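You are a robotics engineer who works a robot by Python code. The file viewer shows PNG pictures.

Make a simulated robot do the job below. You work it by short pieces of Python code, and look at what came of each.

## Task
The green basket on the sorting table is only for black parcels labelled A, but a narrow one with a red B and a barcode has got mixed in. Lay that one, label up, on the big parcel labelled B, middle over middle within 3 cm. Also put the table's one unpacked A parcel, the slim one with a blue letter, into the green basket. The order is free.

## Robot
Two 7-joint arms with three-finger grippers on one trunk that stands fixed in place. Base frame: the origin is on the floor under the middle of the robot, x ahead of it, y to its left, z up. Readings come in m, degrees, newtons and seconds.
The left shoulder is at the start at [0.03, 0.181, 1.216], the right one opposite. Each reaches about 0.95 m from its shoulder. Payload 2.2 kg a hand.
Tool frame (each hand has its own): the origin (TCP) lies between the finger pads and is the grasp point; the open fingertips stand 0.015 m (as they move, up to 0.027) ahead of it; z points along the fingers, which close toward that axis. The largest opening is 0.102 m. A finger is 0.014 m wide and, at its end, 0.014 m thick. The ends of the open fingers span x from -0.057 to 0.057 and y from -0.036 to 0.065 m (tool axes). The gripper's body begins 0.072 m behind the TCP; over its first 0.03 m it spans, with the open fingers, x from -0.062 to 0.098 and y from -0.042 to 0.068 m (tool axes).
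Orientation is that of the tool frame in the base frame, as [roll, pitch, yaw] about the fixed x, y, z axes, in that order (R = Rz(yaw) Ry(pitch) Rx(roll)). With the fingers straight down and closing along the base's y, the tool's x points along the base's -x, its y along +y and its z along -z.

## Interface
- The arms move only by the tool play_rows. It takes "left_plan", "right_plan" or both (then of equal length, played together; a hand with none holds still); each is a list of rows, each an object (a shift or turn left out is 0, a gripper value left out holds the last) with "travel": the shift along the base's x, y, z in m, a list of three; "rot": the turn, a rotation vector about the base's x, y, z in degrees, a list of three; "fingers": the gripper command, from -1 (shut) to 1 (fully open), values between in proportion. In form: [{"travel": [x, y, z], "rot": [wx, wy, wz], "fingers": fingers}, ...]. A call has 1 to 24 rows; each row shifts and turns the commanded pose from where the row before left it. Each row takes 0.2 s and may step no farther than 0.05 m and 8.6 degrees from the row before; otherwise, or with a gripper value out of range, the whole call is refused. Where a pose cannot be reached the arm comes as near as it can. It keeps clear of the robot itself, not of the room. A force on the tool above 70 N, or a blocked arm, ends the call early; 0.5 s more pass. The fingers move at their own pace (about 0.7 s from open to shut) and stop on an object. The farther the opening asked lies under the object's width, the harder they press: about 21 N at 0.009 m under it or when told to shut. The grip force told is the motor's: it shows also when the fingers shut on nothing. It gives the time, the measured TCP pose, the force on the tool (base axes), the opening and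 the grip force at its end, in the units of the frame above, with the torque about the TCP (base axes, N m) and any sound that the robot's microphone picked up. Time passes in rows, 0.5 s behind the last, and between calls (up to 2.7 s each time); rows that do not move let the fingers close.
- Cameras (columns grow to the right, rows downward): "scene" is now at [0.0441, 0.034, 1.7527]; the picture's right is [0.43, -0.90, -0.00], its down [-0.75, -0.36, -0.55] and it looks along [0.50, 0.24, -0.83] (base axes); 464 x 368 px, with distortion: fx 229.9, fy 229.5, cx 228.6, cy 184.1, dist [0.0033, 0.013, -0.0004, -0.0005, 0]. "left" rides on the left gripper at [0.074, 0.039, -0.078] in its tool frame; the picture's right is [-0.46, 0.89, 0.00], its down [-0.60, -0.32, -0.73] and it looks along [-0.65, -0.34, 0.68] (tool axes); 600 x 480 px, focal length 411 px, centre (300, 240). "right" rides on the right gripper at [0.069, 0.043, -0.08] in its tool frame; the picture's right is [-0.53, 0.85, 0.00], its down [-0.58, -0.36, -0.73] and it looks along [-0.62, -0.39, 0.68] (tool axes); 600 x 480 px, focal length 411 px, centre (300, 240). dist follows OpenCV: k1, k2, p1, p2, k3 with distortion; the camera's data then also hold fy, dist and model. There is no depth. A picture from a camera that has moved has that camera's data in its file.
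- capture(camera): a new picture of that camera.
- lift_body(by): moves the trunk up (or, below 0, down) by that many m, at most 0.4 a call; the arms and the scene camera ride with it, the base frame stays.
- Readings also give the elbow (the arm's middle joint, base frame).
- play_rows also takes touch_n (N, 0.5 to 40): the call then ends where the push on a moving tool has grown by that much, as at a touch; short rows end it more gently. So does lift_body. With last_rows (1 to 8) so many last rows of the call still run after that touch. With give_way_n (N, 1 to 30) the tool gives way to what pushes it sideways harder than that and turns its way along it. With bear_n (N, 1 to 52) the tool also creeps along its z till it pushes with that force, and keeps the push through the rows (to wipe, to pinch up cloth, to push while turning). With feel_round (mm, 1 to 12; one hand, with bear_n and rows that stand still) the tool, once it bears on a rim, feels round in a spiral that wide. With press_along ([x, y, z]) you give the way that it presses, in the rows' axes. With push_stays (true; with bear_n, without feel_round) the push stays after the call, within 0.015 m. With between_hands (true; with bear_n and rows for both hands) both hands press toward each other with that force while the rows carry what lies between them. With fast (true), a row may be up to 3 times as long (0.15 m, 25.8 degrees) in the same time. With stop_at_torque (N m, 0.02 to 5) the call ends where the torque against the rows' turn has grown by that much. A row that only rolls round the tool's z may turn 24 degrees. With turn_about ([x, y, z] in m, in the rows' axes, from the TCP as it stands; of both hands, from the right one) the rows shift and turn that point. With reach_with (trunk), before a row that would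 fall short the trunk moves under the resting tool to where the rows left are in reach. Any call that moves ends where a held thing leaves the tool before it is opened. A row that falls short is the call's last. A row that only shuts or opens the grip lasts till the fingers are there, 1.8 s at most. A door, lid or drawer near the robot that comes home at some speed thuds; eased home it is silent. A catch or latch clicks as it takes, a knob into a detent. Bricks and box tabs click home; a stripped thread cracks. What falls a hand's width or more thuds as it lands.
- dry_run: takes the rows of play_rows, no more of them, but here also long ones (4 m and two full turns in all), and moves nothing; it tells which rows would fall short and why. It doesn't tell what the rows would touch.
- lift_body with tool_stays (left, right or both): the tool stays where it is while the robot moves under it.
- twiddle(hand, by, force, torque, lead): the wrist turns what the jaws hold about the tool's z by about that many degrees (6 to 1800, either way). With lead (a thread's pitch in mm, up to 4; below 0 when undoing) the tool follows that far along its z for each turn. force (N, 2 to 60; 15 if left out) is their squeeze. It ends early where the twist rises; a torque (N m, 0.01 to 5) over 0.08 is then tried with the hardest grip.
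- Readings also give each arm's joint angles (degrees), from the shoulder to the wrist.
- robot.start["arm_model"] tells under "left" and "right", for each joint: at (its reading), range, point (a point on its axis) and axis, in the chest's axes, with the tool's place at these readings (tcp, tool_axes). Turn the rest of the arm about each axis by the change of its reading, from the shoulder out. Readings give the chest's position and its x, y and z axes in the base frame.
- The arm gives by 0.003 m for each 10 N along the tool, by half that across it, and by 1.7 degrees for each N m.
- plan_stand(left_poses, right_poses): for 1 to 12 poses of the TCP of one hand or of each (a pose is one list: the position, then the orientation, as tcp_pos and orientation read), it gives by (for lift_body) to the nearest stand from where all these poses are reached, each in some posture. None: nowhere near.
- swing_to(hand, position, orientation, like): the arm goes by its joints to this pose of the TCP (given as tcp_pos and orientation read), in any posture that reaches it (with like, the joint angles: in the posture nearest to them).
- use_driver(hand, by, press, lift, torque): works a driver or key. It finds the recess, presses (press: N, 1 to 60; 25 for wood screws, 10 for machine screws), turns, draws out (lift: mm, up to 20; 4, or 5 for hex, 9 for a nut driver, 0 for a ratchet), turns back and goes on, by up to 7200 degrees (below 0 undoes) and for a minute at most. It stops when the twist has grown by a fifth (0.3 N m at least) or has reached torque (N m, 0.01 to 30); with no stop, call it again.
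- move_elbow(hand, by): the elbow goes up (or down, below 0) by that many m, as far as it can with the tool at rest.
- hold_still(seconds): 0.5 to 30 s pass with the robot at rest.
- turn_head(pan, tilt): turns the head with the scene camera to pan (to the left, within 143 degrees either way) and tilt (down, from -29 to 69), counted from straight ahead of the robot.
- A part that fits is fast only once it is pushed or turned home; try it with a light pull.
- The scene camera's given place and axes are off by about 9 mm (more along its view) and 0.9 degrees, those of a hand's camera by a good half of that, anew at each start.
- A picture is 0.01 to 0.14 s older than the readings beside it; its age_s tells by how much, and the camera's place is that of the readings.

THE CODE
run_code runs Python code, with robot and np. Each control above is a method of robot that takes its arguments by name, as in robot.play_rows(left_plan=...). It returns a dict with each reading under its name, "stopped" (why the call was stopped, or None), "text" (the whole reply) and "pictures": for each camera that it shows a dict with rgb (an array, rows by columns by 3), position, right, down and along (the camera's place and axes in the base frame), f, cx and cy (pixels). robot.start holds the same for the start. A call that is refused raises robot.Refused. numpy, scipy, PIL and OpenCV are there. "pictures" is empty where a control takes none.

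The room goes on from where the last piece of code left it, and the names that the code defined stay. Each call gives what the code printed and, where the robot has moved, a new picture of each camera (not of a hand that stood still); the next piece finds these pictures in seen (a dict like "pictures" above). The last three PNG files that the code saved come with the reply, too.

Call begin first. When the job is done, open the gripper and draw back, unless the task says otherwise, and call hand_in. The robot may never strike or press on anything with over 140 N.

Request:
begin()

```text
The code runs in /workdir/runs/start0.
time: 0.0
left_tcp_pos: [0.3721, 0.4332, 1.0681]
left_orientation: [179.9, -0.1, -179.9]
left_contact_force: [-0.2, -0.3, 0.6]
left_wrist_torque: [-0.02, 0.02, 0.01]
left_opening: 0.1002
left_grip_force: 0.1
left_joint angles: [31.6, 7.0, 8.1, 114.8, -25.7, 42.2, -13.6]
left_elbow: [0.1221, 0.3592, 1.5323]
right_tcp_pos: [0.4452, -0.287, 1.1451]
right_orientation: [-180.0, -0.1, 180.0]
right_contact_force: [-0.7, 0.8, -0.6]
right_wrist_torque: [-0.02, -0.03, 0.06]
right_opening: 0.0993
right_grip_force: 0.1
right_joint angles: [6.2, -2.5, 26.9, 98.4, -23.9, 57.3, 6.9]
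right_elbow: [0.1338, -0.3069, 1.5312]
trunk travel left (down, up): [-0.3, 0.24]
chest position: [0.0032, 0.0008, 1.2133]
chest axes: [[1.0, 0.0004, -0.0022], [-0.0004, 1.0, -0.0005], [0.0022, 0.0005, 1.0]]
head pan, tilt: [25.3, 56.4]
at 0 s; pictures: scene, right, left
```

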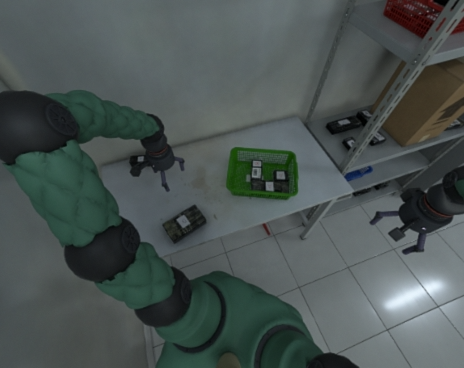

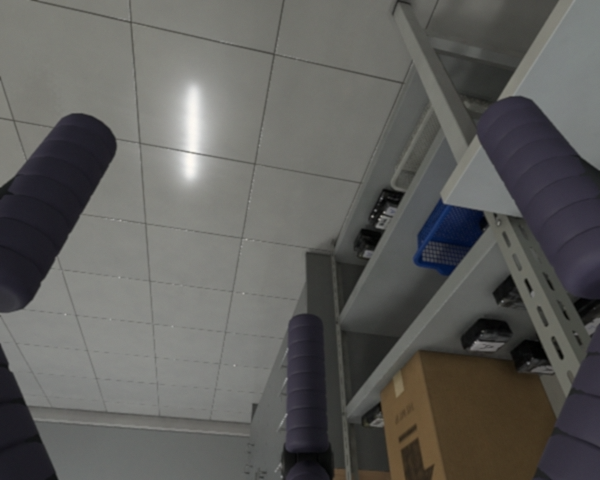

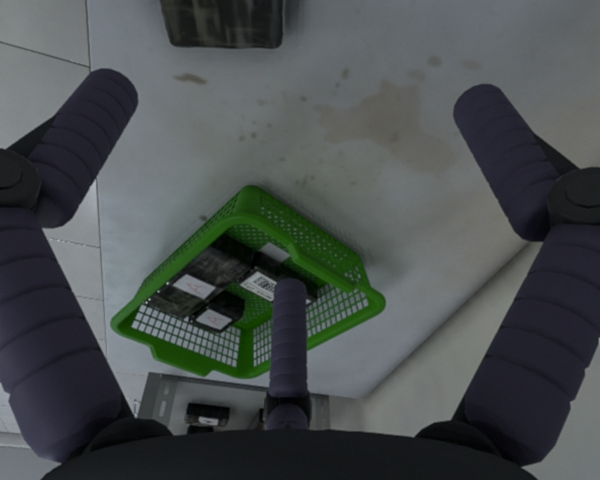

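```python
from PIL import Image
import cv2
S=robot.start
print(S.keys())
for k,v in S['pictures'].items():
    print(k,{a:b for a,b in v.items() if a!='rgb'})
print(S['arm_model'])
def save(img,name,box=None,scale=3):
    im=Image.fromarray(img)
    if box: im=im.crop(box)
    im=im.resize((int(im.width*scale),int(im.height*scale)),Image.LANCZOS)
    im.save(name)
save(S['pictures']['scene']['rgb'],'a.png',(90,100,370,270),4)
save(S['pictures']['left']['rgb'],'b.png',(100,170,400,400),3)
```

```text
dict_keys(['stopped', 'text', 'time', 'left_tcp_pos', 'left_orientation', 'left_contact_force', 'left_wrist_torque', 'left_opening', 'left_grip_force', 'left_joint angles', 'left_elbow', 'right_tcp_pos', 'right_orientation', 'right_contact_force', 'right_wrist_torque', 'right_opening', 'right_grip_force', 'right_joint angles', 'right_elbow', 'trunk travel left (down, up)', 'chest position', 'chest axes', 'head pan, tilt', 'pictures', 'arm_model'])
scene {'position': array([0.0441, 0.034 , 1.7527]), 'right': array([ 4.278e-01, -9.039e-01, -6.000e-04]), 'down': array([-0.7538, -0.3564, -0.552 ]), 'along': array([ 0.4988,  0.2365, -0.8338]), 'f': 229.9, 'cx': 228.6, 'cy': 184.1, 'fy': 229.5, 'dist': array([ 0.0033,  0.013 , -0.0004, -0.0005,  0.    ]), 'model': 'radial', 'age_s': 0.118}
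right {'position': array([ 0.3777, -0.2433,  1.226 ]), 'right': array([ 0.5331,  0.846 , -0.002 ]), 'down': array([ 0.5778, -0.3624,  0.7313]), 'along': array([ 0.618 , -0.391 , -0.6821]), 'f': 411.1, 'cx': 300.0, 'cy': 240.0, 'age_s': 0.112}
left {'position': array([0.2979, 0.4722, 1.1454]), 'right': array([ 0.463 ,  0.8863, -0.0019]), 'down': array([ 0.6051, -0.3145,  0.7314]), 'along': array([ 0.6476, -0.3398, -0.682 ]), 'f': 411.1, 'cx': 300.0, 'cy': 240.0, 'age_s': 0.142}
{'left': {'at': [31.61, 6.98, 8.1, 114.79, -25.71, 42.19, -13.58], 'range': [[-129.0, 129.0], [-84.0, 118.0], [-26.0, 95.0], [2.0, 147.0], [-164.0, 164.0], [-115.0, 115.0], [-172.0, 172.0]], 'point': [[0.0276, 0.1233, -0.1559], [0.0273, 0.1807, 0.0015], [0.0463, 0.2555, 0.172], [0.1187, 0.3561, 0.3174], [0.2119, 0.3956, 0.2588], [0.3659, 0.4328, 0.0852], [0.3661, 0.4328, 0.0152]], 'axis': [[-0.0021, 0.3425, 0.9395], [-0.5234, 0.8002, -0.2929], [-0.5234, 0.8002, -0.2929], [-0.5234, 0.8002, -0.2929], [-0.6553, -0.1583, 0.7386], [-0.2353, 0.9719, -0.0004], [-0.0034, -0.0004, 1.0]], 'slides': [False, False, False, False, False, False, False], 'tcp': [0.3666, 0.4329, -0.1433], 'tool_axes': [[-1.0, -0.0005, -0.0034], [-0.0005, 1.0, 0.0004], [0.0034, 0.0004, -1.0]]}, 'right': {'at': [6.16, -2.49, 26.88, 98.4, -23.9, 57.26, 6.9], 'range': [[-129.0, 129.0], [-84.0, 118.0], [-26.0, 95.0], [2.0, 147.0], [-164.0, 164.0], [-115.0, 115.0], [-172.0, 172.0]], 'point': [[0.0276, -0.1243, -0.156], [0.0273, -0.1818, 0.0013], [0.0188, -0.2452, 0.1773], [0.1298, -0.3096, 0.3188], [0.2427, -0.3114, 0.2886], [0.4394, -0.2876, 0.1622], [0.4397, -0.2876, 0.0922]], 'axis': [[0.0021, 0.3433, -0.9392], [0.1065, 0.9338, 0.3416], [0.1065, 0.9338, 0.3416], [0.1065, 0.9338, 0.3416], [0.837, 0.1013, -0.5378], [-0.1201, 0.9928, 0.0001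], [0.0035, 0.0005, -1.0]], 'slides': [False, False, False, False, False, False, False], 'tcp': [0.4402, -0.2875, -0.0663], 'tool_axes': [[-1.0, 0.0, -0.0035], [0.0, 1.0, 0.0005], [0.0035, 0.0005, -1.0]]}}
at 0 s; pictures: a.png, b.png
```

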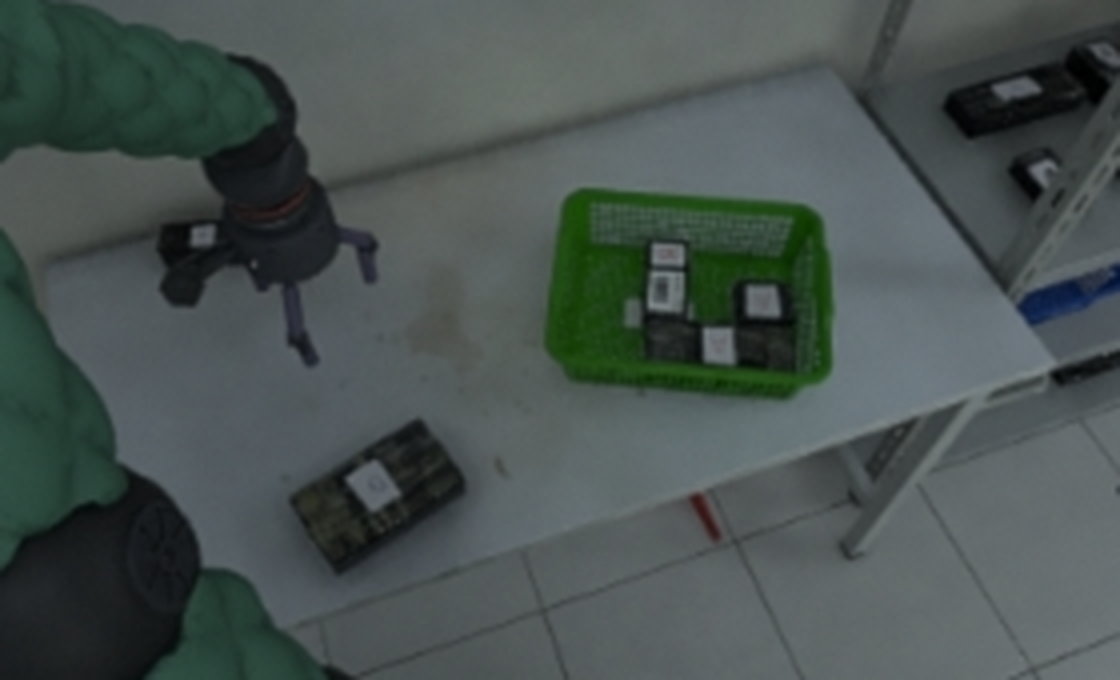

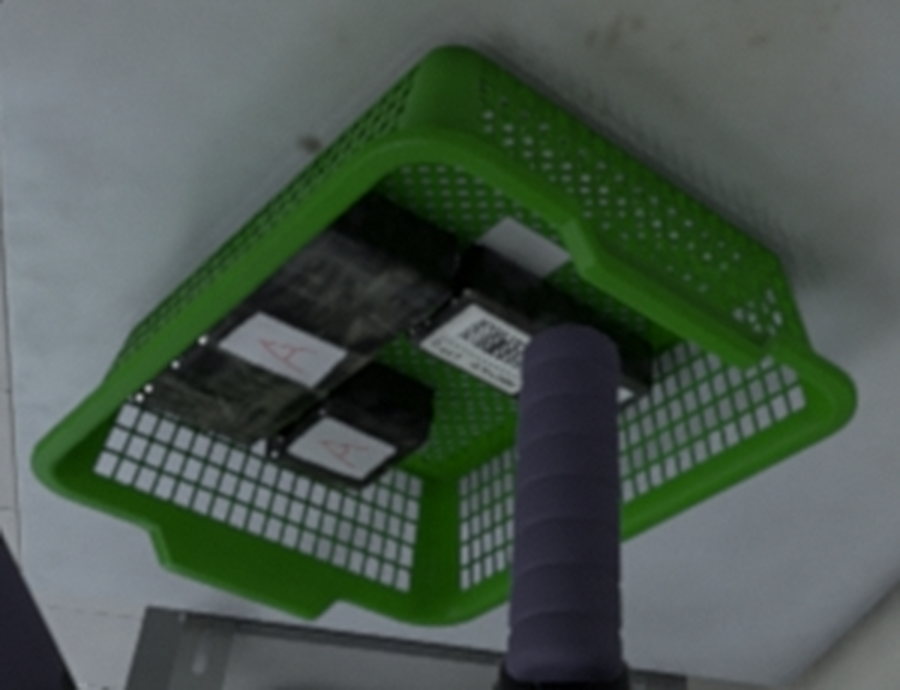

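```python
from scipy.spatial.transform import Rotation as Rot
def ray(p,u,v):
    if 'dist' in p:
        K=np.array([[p['f'],0,p['cx']],[0,p['fy'],p['cy']],[0,0,1]])
        x,y=cv2.undistortPoints(np.array([[[u,v]]],float),K,np.array(p['dist'],float))[0,0]
    else:
        x=(u-p['cx'])/p['f'];y=(v-p['cy'])/p['f']
    d=x*np.array(p['right'])+y*np.array(p['down'])+np.array(p['along'])
    return np.array(p['position']),d/np.linalg.norm(d)
def onz(p,u,v,z):
    o,d=ray(p,u,v);return o+d*(z-o[2])/d[2]
def tri(obs):
    A=np.zeros((3,3));b=np.zeros(3);R=[]
    for p,u,v in obs:
        o,d=ray(p,u,v);M=np.eye(3)-np.outer(d,d);A+=M;b+=M@o;R.append((o,M))
    X=np.linalg.solve(A,b)
    return X,[round(float(np.linalg.norm(M@(X-o))),4) for o,M in R]
def proj(p,X):
    d=np.array(X)-p['position'];z=d@p['along'];x=d@p['right']/z;y=d@p['down']/z
    if 'dist' in p:
        r2=x*x+y*y;k=1+p['dist'][0]*r2+p['dist'][1]*r2*r2;x*=k;y*=k
    return np.array([p['cx']+p['f']*x,p['cy']+p.get('fy',p['f'])*y])
np.set_printoptions(precision=4,suppress=True)
sc=S['pictures']['scene'];l0=S['pictures']['left']
print(tri([(sc,215.5,216.7),(l0,190,78)]))
print(tri([(sc,250,198),(l0,203,218)]))
print(tri([(sc,269.7,186.2),(l0,193,286)]))
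print(tri([(sc,280.5,175.2),(l0,213.5,319)]))
for n,uv in dict(c1=(102,166),c2=(297,117),c3=(353,191),big=(183,221),sm=(140,159),bask=(262,175),B=(256,169),front=(165,257)).items():
    print(n,onz(sc,*uv,0.75))
```

```text
(array([0.4247, 0.2911, 0.7675]), [0.0152, 0.0152])
(array([0.5914, 0.1808, 0.7563]), [0.0168, 0.0168])
(array([0.6719, 0.1107, 0.7937]), [0.0186, 0.0186])
(array([0.7607, 0.0825, 0.7918]), [0.0184, 0.0184])
c1 [0.4542 0.9993 0.75  ]
c2 [1.3052 0.141  0.75  ]
c3 [ 0.8777 -0.2757  0.75  ]
big [0.3624 0.4236 0.75  ]
sm [0.5841 0.8421 0.75  ]
bask [0.7737 0.1813 0.75  ]
B [0.7977 0.2254 0.75  ]
front [0.1846 0.4048 0.75  ]
at 0 s; pictures: none, as the robot has not moved
```

```python
state={'r':S}
def upd(r):
    state['r']=r;return r
def pose(h='left'):
    r=state['r'];return np.array(r[h+'_tcp_pos']),Rot.from_euler('xyz',r[h+'_orientation'],degrees=True)
def mkrows(p0,R0,p1,R1,step=0.04,rstep=7,fingers=None):
    dp=np.array(p1)-p0;rv=(R1*R0.inv()).as_rotvec(degrees=True)
    n=max(1,int(np.ceil(max(np.linalg.norm(dp)/step,np.linalg.norm(rv)/rstep))))
    rows=[{'travel':(dp/n).tolist(),'rot':(rv/n).tolist()} for i in range(n)]
    if fingers is not None:
        for r in rows:r['fingers']=fingers
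    return rows
def brief(r,h='left'):
    print('stopped',r['stopped'],'| pos',r[h+'_tcp_pos'],'ori',r[h+'_orientation'],'F',r[h+'_contact_force'],'open',r[h+'_opening'],'grip',r[h+'_grip_force'],'\n  q',r[h+'_joint angles'],'elbow',r[h+'_elbow'],'chest',r['chest position'])
def go(p1,R1=None,h='left',step=0.04,rstep=7,fingers=None,**kw):
    p0,R0=pose(h)
    if R1 is None:R1=R0
    rows=mkrows(p0,R0,p1,R1,step,rstep,fingers)
    for i in range(0,len(rows),24):
        r=upd(robot.play_rows(**{h+'_plan':rows[i:i+24]},**kw))
        if r['stopped']:break
    brief(r,h);return r
def dry(p1,R1=None,h='left'):
    p0,R0=pose(h)
    if R1 is None:R1=R0
    rows=mkrows(p0,R0,p1,R1,0.05,8.5)
    r=robot.dry_run(**{h+'_plan':rows[:24]});print(r['text']);return r
def down(yaw):  # yaw 0 => tool x = -X base
    return Rot.from_euler('z',yaw,degrees=True)*Rot.from_euler('xyz',[180,0,180],degrees=True)
dry([0.58,0.22,1.07])
r=go([0.58,0.22,1.07],down(0))
print(r['text'])
r=upd(robot.turn_head(pan=45,tilt=52))
```

```text
every row is in reach
stopped None | pos [0.5798, 0.2214, 1.0703] ori [179.9, -0.1, -179.9] F [1.1, 0.4, 0.7] open 0.1002 grip 0.0 
  q [0.9, 32.1, 8.0, 87.8, -24.9, 54.4, 14.2] elbow [0.2821, 0.2784, 1.4726] chest [0.0034, -0.0004, 1.2142]
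time: 3.0
left_tcp_pos: [0.5798, 0.2214, 1.0703]
left_orientation: [179.9, -0.1, -179.9]
left_contact_force: [1.1, 0.4, 0.7]
left_wrist_torque: [0.01, -0.03, -0.01]
left_opening: 0.1002
left_grip_force: 0.0
left_joint angles: [0.9, 32.1, 8.0, 87.8, -24.9, 54.4, 14.2]
left_elbow: [0.2821, 0.2784, 1.4726]
right_tcp_pos: [0.4462, -0.2873, 1.1453]
right_orientation: [-180.0, -0.1, 180.0]
right_contact_force: [0.3, -0.2, -0.1]
right_wrist_torque: [0.01, -0.03, 0.02]
right_opening: 0.0993
right_grip_force: 0.0
right_joint angles: [6.1, -2.6, 26.9, 98.5, -23.9, 57.3, 6.9]
right_elbow: [0.1338, -0.3069, 1.5312]
left joints allow a turn about the tool's z of: [180.0, -160.0]
trunk travel left (down, up): [-0.3, 0.24]
chest position: [0.0034, -0.0004, 1.2142]
chest axes: [[1.0, -0.0001, -0.0029], [0.0001, 1.0, 0.0001], [0.0029, -0.0001, 1.0]]
head pan, tilt: [25.3, 56.4]
at 4 s; pictures: scene, left
```

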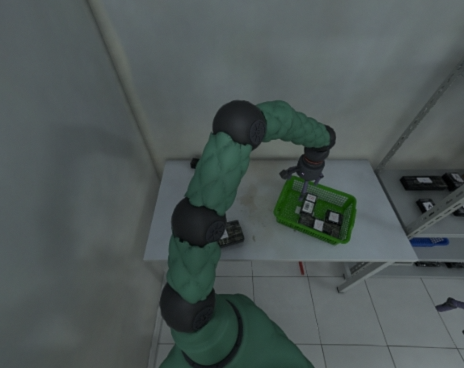

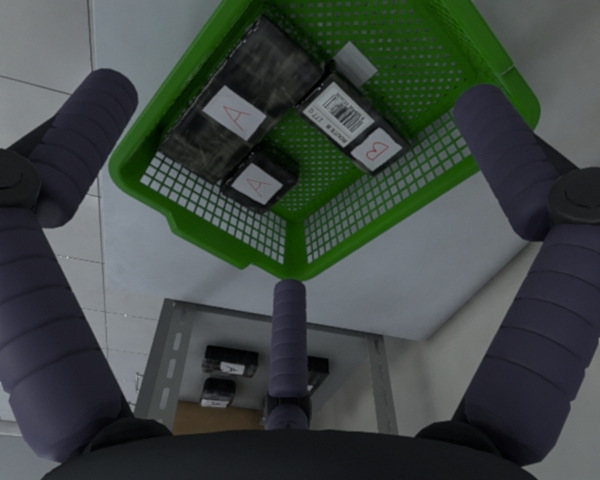

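```python
l1=seen['left'];sc1=seen['scene']
save(l1['rgb'],'a.png',(130,0,450,260),3.5)
print(tri([(l0,193.7,286.7),(l1,233,113)]))
print(tri([(l0,213.5,319),(l1,256,184)]))
print(tri([(l0,270.3,242.3),(l1,350,41)]))
print(tri([(l0,360,396),(l1,424,340)]))
dry([0.40,0.45,1.10],down(75))
r=go([0.40,0.45,1.10],down(75))
```

```text
(array([0.6599, 0.1054, 0.7823]), [0.0001, 0.0001])
(array([0.7466, 0.0774, 0.7812]), [0.0001, 0.0001])
(array([0.6665, 0.2302, 0.7409]), [0.0001, 0.0001])
(array([1.2592, 0.1386, 0.7367]), [0.0032, 0.0032])
every row is in reach
stopped None | pos [0.3985, 0.449, 1.0988] ori [-179.9, 0.0, -105.3] F [0.4, 1.1, -1.2] open 0.1002 grip 0.0 
  q [30.1, 6.0, 10.8, 106.0, -22.9, 48.9, 58.5] elbow [0.1243, 0.3541, 1.5289] chest [0.0042, 0.0006, 1.2141]
at 8 s; pictures: scene, left, a.png
```

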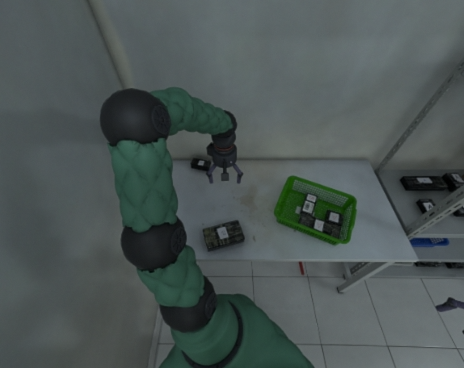

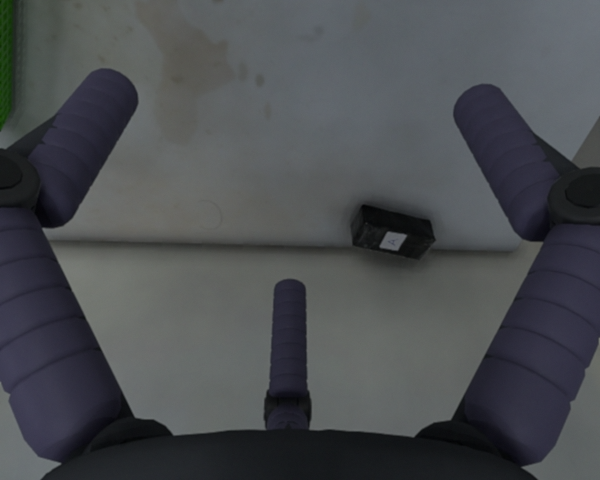

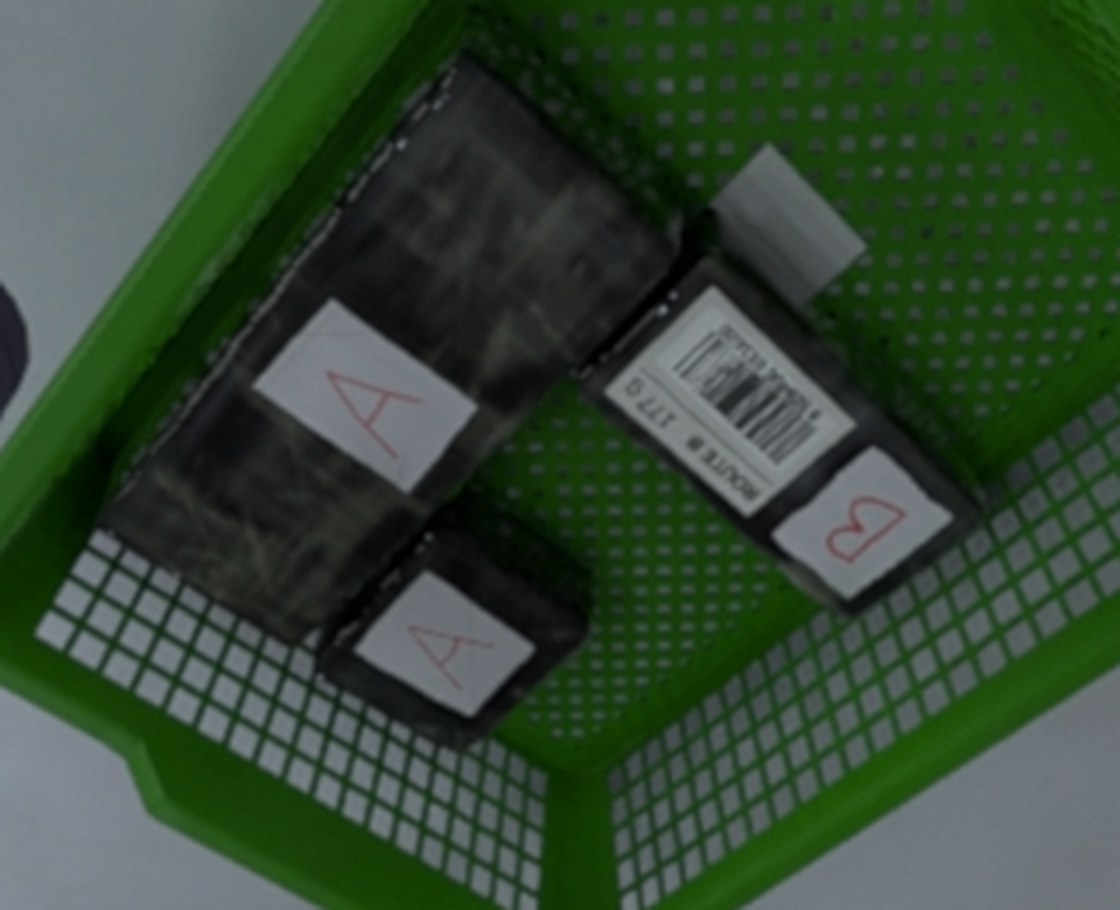

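```python
l2=seen['left'];sc2=seen['scene']
save(l2['rgb'],'a.png',(330,180,460,280),7)
save(sc2['rgb'],'b.png',(130,140,430,280),4)
for uv in [(60,241),(300,246),(520,250),(600,125),(393,242)]:
    print(uv,onz(l2,*uv,0.738))
print(onz(l2,393,242,0.775))
dry([0.30,0.33,1.0],down(75))
r=go([0.30,0.33,1.0],down(75))
```

```text
(60, 241) [0.9426 0.4761 0.738 ]
(300, 246) [0.6734 0.7414 0.738 ]
(520, 250) [0.4212 0.9878 0.738 ]
(600, 125) [0.2616 0.8274 0.738 ]
(393, 242) [0.5597 0.8338 0.738 ]
[0.5412 0.7961 0.775 ]
every row is in reach
stopped None | pos [0.2999, 0.328, 1.0037] ori [-179.9, 0.3, -104.8] F [0.5, 0.0, 0.0] open 0.1002 grip 0.0 
  q [26.3, -3.5, 25.1, 128.5, -43.0, 26.9, 87.0] elbow [0.1137, 0.3391, 1.5289] chest [0.0022, 0.0001, 1.2159]
at 9 s; pictures: scene, left, a.png, b.png
```

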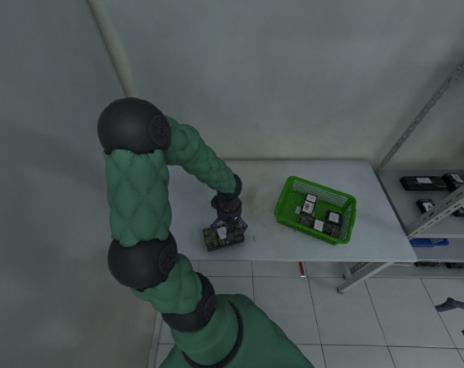

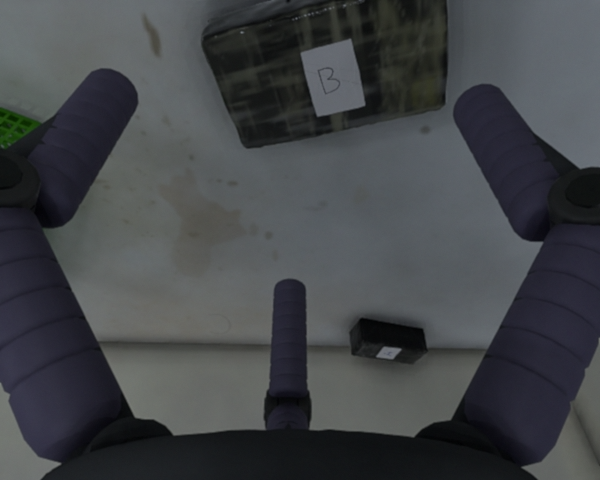

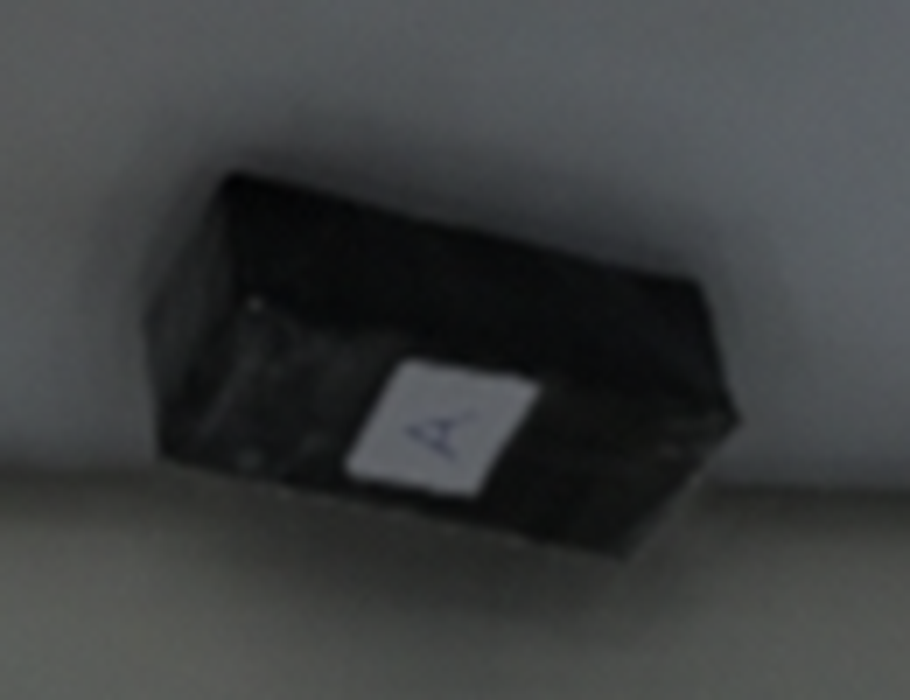

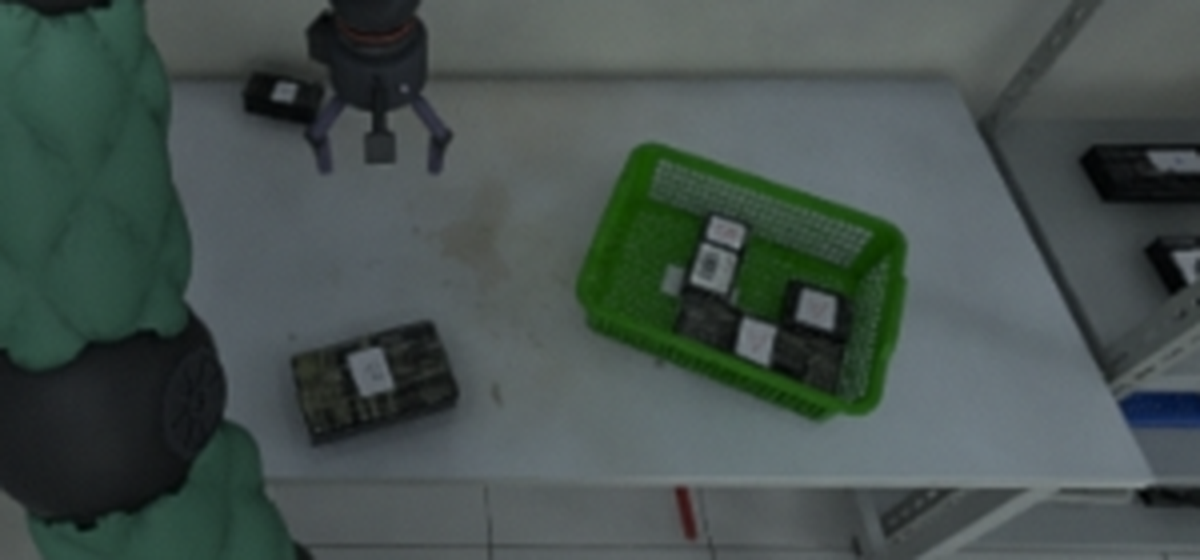

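```python
l3=seen['left']
save(l3['rgb'],'a.png',(180,0,470,170),4)
R=down(75)
# tilt so that camera looks more downward
camr=R.apply([-0.46,0.89,0])
R2=Rot.from_rotvec(-camr/np.linalg.norm(camr)*np.radians(-20))*R
print(R2.apply([-0.65,-0.34,0.68]),R2.apply([0,0,1]))
dry([0.36,0.36,1.0],R2)
```

```text
[ 0.3102  0.3352 -0.8899] [-0.2303 -0.2528 -0.9397]
every row is in reach
at 9 s; pictures: scene, a.png
```

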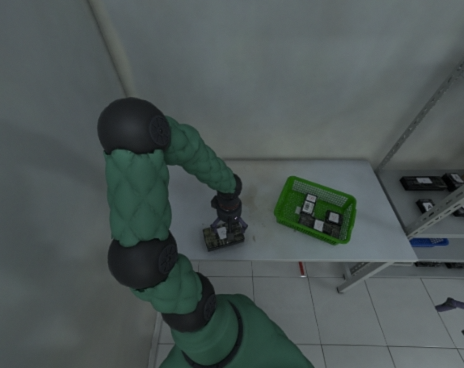

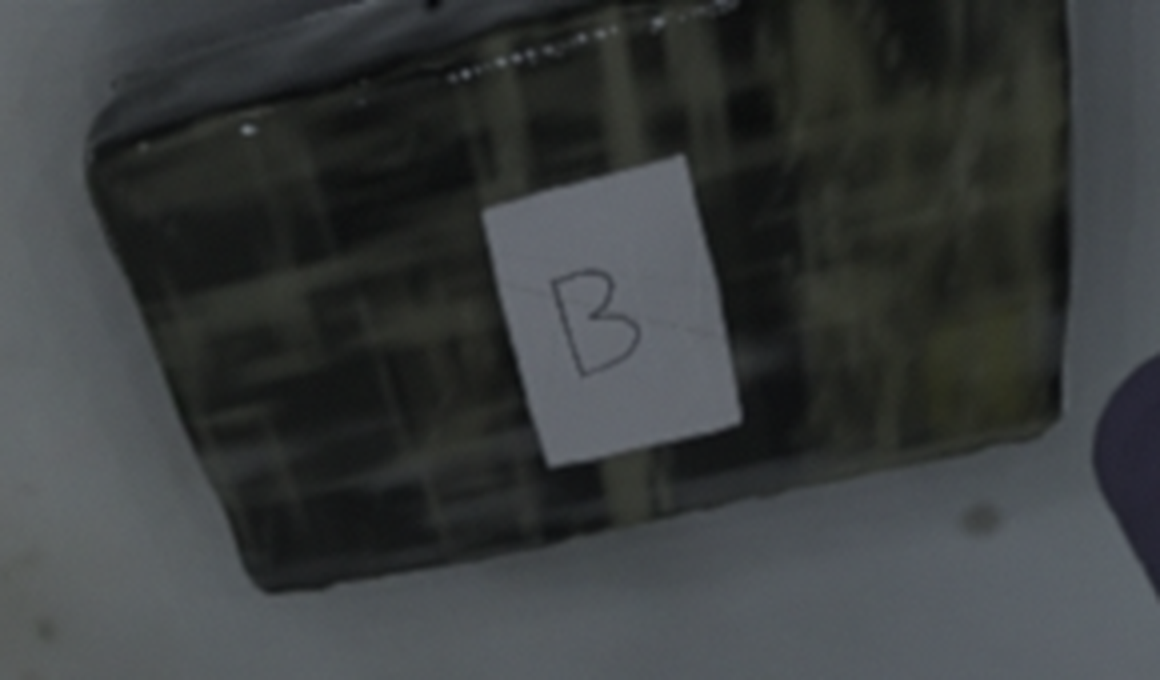

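```python
r=go([0.36,0.38,1.0],R2)
l4=robot.capture(camera='left')['pictures']['left']
save(l4['rgb'],'a.png',(150,0,480,260),3.5)
```

```text
stopped None | pos [0.3602, 0.3806, 1.0015] ori [170.3, -18.0, -103.6] F [-0.2, 0.8, 0.7] open 0.1002 grip 0.1 
  q [32.5, 18.9, 12.0, 106.6, -14.2, 52.3, 54.3] elbow [0.1883, 0.3846, 1.4812] chest [0.0019, 0.001, 1.2167]
at 10 s; pictures: scene, left, a.png
```

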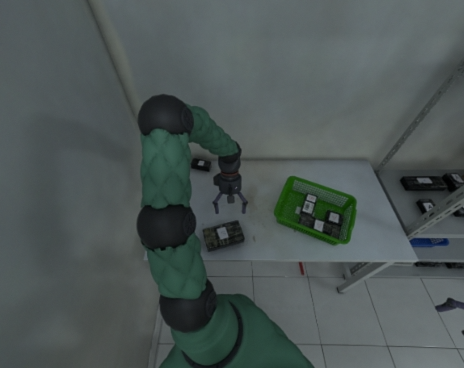

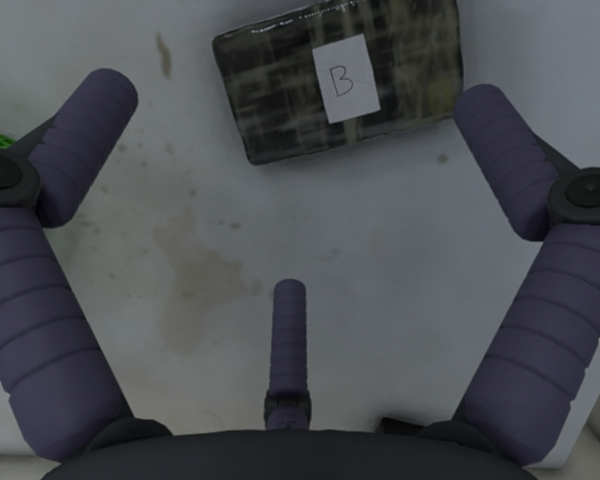

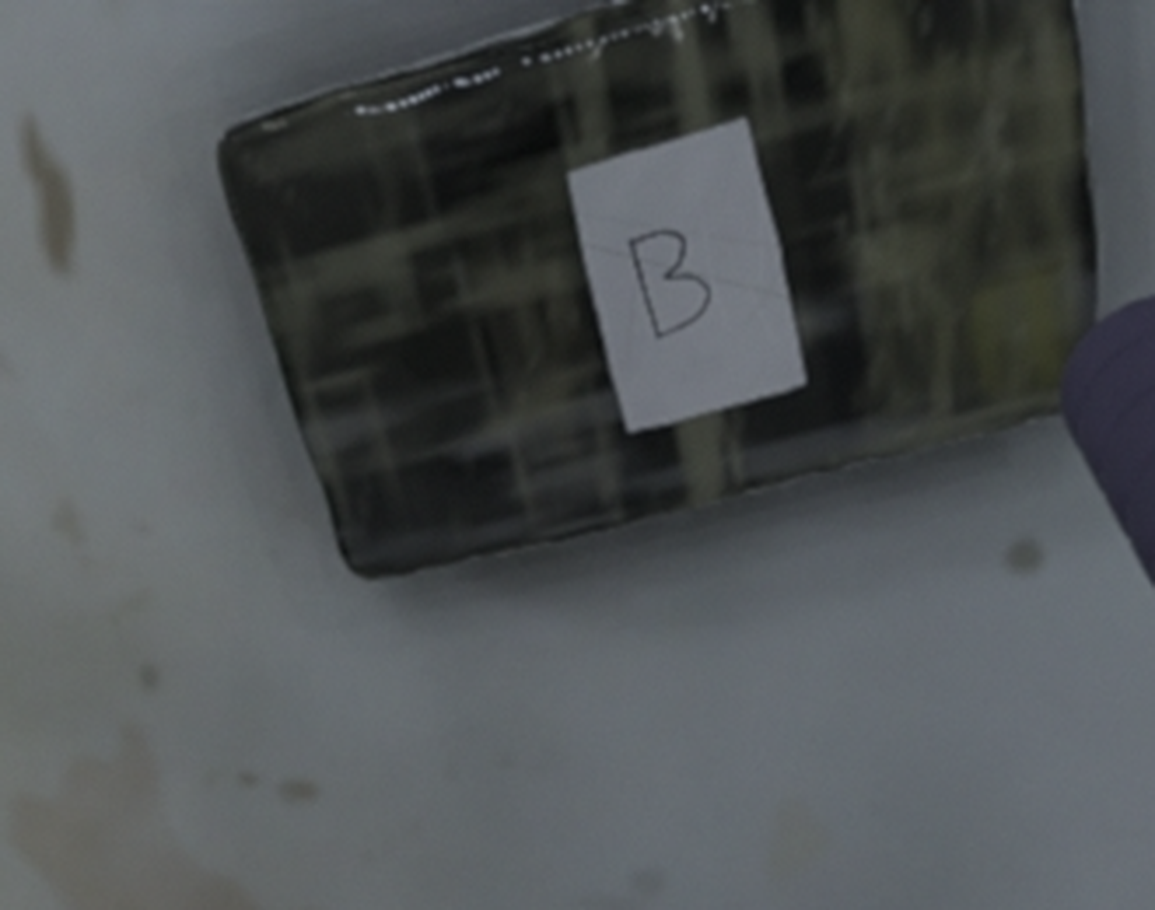

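```python
def z3(x,y):return (180+x/4,y/4)
def z4(x,y):return (150+x/3.5,y/3.5)
def c(uv):return (uv[0]-0.5,uv[1]-0.5)
for a,b in [((482,211),(568,173)),((684,154),(747,117)),((742,421),(807,383)),((549,468),(628,433)),((981,520),(1024,555))]:
    print(tri([(l3,*z3(*a)),(l4,*z4(*b))]))
R=down(20)
camr=R.apply([-0.46,0.89,0])
R3=Rot.from_rotvec(camr/np.linalg.norm(camr)*np.radians(20))*R
dry([0.29,0.46,1.02],R3)
r=go([0.29,0.46,1.02],R3)
l5=robot.capture(camera='left')['pictures']['left']
```

```text
(array([0.3248, 0.3564, 0.7957]), [0.0005, 0.0005])
(array([0.2935, 0.3723, 0.7959]), [0.0005, 0.0005])
(array([0.3151, 0.4188, 0.7952]), [0.0005, 0.0005])
(array([0.3485, 0.4015, 0.7953]), [0.0006, 0.0006])
(array([0.2998, 0.4975, 0.7534]), [0.0005, 0.0005])
every row is in reach
stopped None | pos [0.2891, 0.4626, 1.017] ori [170.9, -17.6, -158.6] F [0.4, 0.3, -0.1] open 0.1002 grip 0.1 
  q [36.8, 12.8, 11.9, 112.5, -37.7, 52.9, 12.5] elbow [0.1546, 0.3854, 1.5017] chest [0.0015, 0.001, 1.2167]
at 13 s; pictures: scene, left
```

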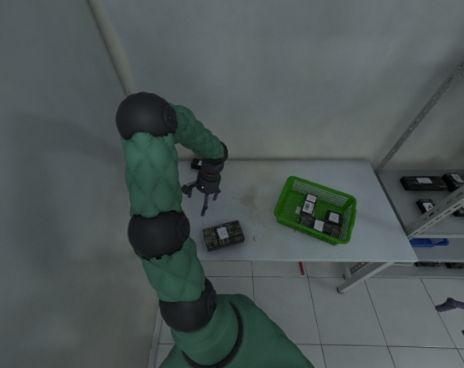

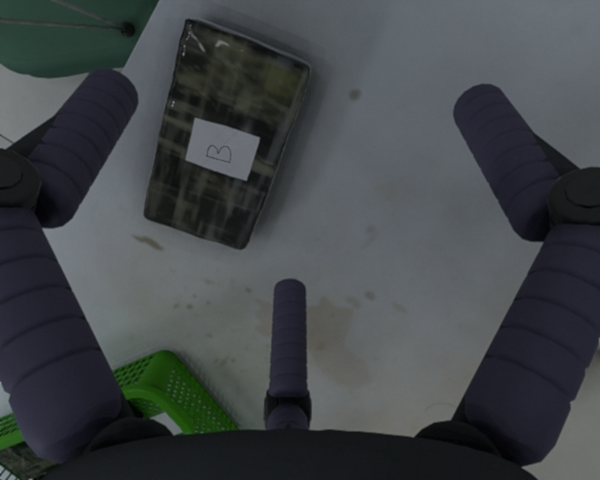

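```python
save(l5['rgb'],'a.png',(120,0,380,270),4)
for X in [[0.3248, 0.3564, 0.7957],[0.2935, 0.3723, 0.7959],[0.3151, 0.4188, 0.7952],[0.3485, 0.4015, 0.7953],[0.2998, 0.4975, 0.7534]]:
    u=proj(l5,X);print(u,(u-[120,0])*4)
```

```text
[177.5386 168.4344] [230.1543 673.7376]
[186.471  126.9906] [265.8839 507.9624]
[250.9592 146.283 ] [523.8369 585.1319]
[238.0992 188.6963] [472.3967 754.7851]
[344.037  103.7942] [896.1482 415.1768]
at 13 s; pictures: a.png
```

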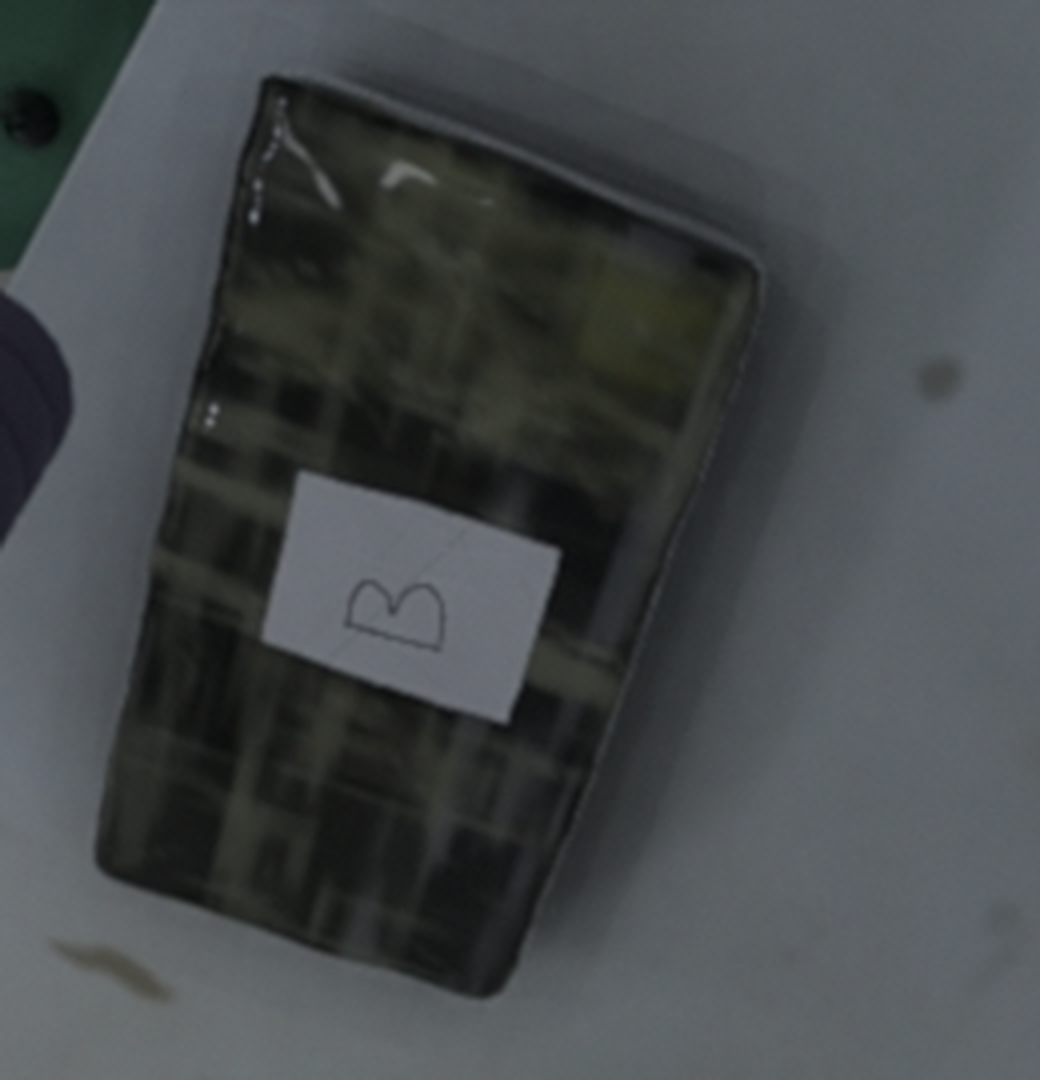

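```python
def z1(x,y):return (130+x/3.5,y/3.5)
for a in [(705,255),(578,378),(850,615),(980,512)]:
    print(onz(l1,*z1(*a),0.78))
def tilted(yaw,t):
    R=down(yaw);camr=R.apply([-0.46,0.89,0])
    return Rot.from_rotvec(camr/np.linalg.norm(camr)*np.radians(t))*R
def shot(): return robot.capture(camera='left')['pictures']['left']
R4=tilted(30,20)
dry([0.63,0.20,0.98],R4)
r=go([0.63,0.20,0.98],R4)
l6=shot()
save(l6['rgb'],'a.png',None,2)
```

```text
[0.6693 0.2073 0.78  ]
[0.6847 0.1613 0.78  ]
[0.7984 0.1996 0.78  ]
[0.7798 0.2479 0.78  ]
every row is in reach
stopped None | pos [0.6314, 0.1984, 0.9781] ori [170.2, -17.4, -148.4] F [-0.5, 0.0, 0.0] open 0.1002 grip 0.1 
  q [2.3, 63.9, 2.1, 53.6, -19.3, 80.9, 37.9] elbow [0.3838, 0.2373, 1.3307] chest [0.0036, -0.0014, 1.2161]
at 16 s; pictures: scene, left, a.png
```

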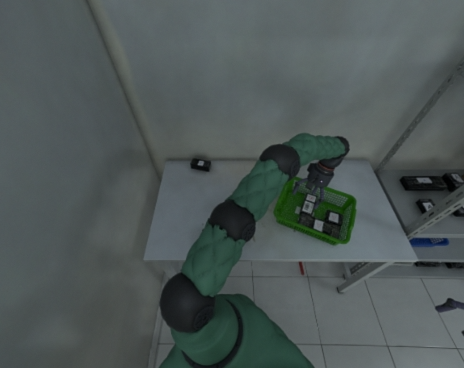

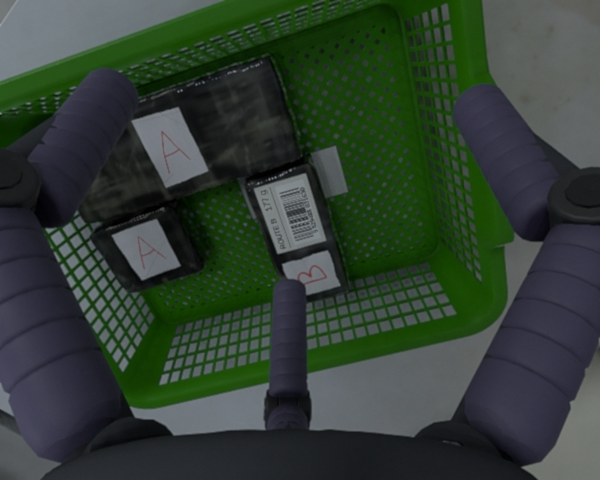

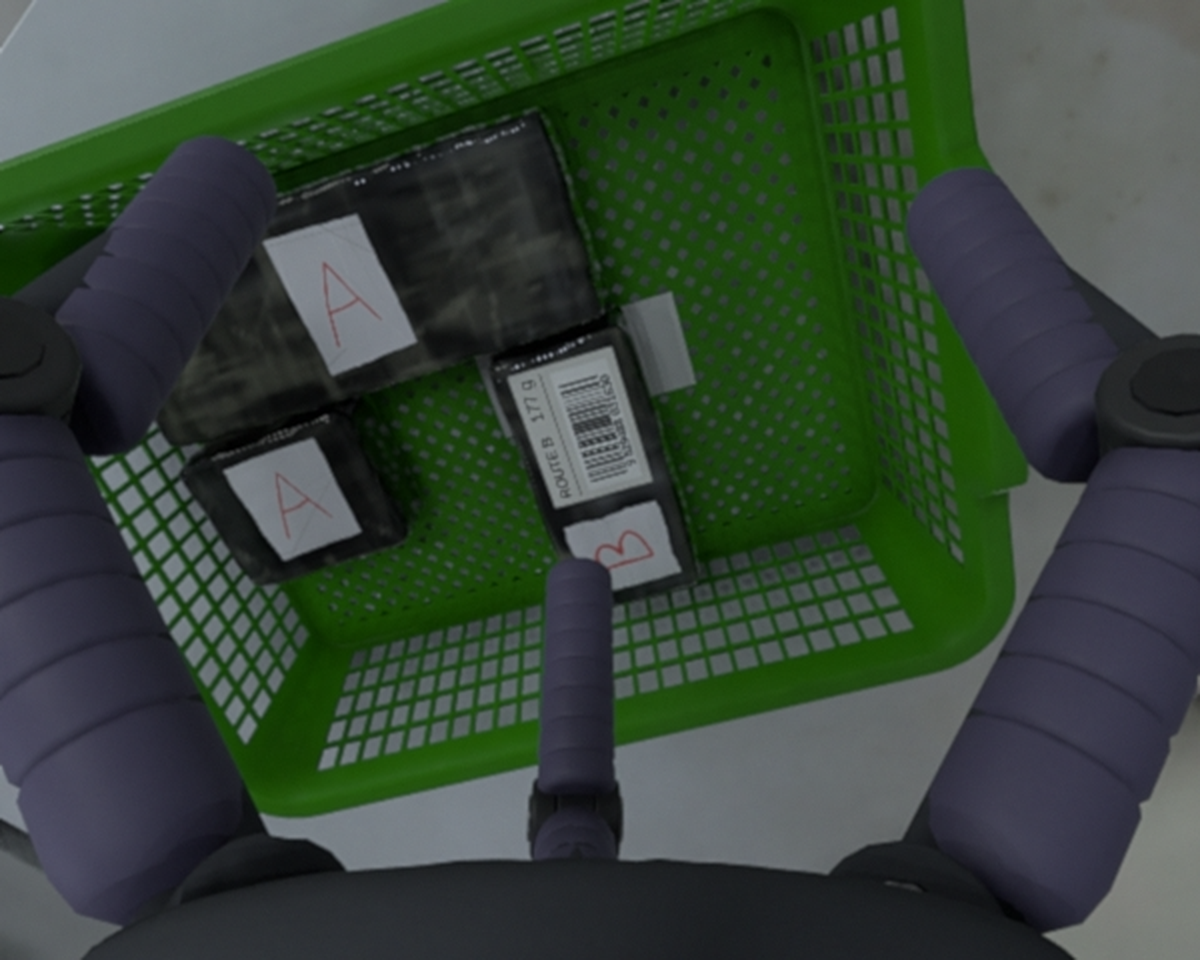

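```python
R5=tilted(110,10)
dry([0.70,0.12,0.98],R5)
r=go([0.70,0.12,0.98],R5)
l7=shot()
save(l7['rgb'],'a.png',None,2)
R6=tilted(-60,10)
dry([0.68,0.25,0.98],tilted(25,10))
r=go([0.68,0.22,0.98],tilted(25,10))
dry([0.68,0.25,0.98],R6)
r=go([0.68,0.25,0.98],R6)
l8=shot()
save(l8['rgb'],'b.png',None,2)
```

```text
every row is in reach
stopped None | pos [0.7003, 0.1189, 0.9806] ori [175.1, -9.0, -69.6] F [0.1, -0.9, -0.4] open 0.1002 grip 0.1 
  q [-1.5, 61.8, 5.9, 52.2, -11.2, 62.0, 117.0] elbow [0.3846, 0.2154, 1.3373] chest [0.0037, -0.0017, 1.2161]
every row is in reach
stopped None | pos [0.676, 0.2205, 0.9806] ori [175.5, -9.2, -154.5] F [-0.1, -0.1, 0.7] open 0.1002 grip 0.0 
  q [3.4, 64.6, 2.1, 48.5, -21.2, 75.2, 30.9] elbow [0.3843, 0.2416, 1.3221] chest [0.0037, -0.0013, 1.2161]
every row is in reach
stopped None | pos [0.6809, 0.2518, 0.9807] ori [175.7, -8.7, 120.1] F [-0.6, -0.1, -0.7] open 0.1002 grip 0.0 
  q [2.8, 56.2, 5.7, 60.7, -34.5, 61.1, -44.9] elbow [0.3692, 0.2518, 1.3609] chest [0.0036, -0.0013, 1.2161]
at 26 s; pictures: scene, left, a.png, b.png
```

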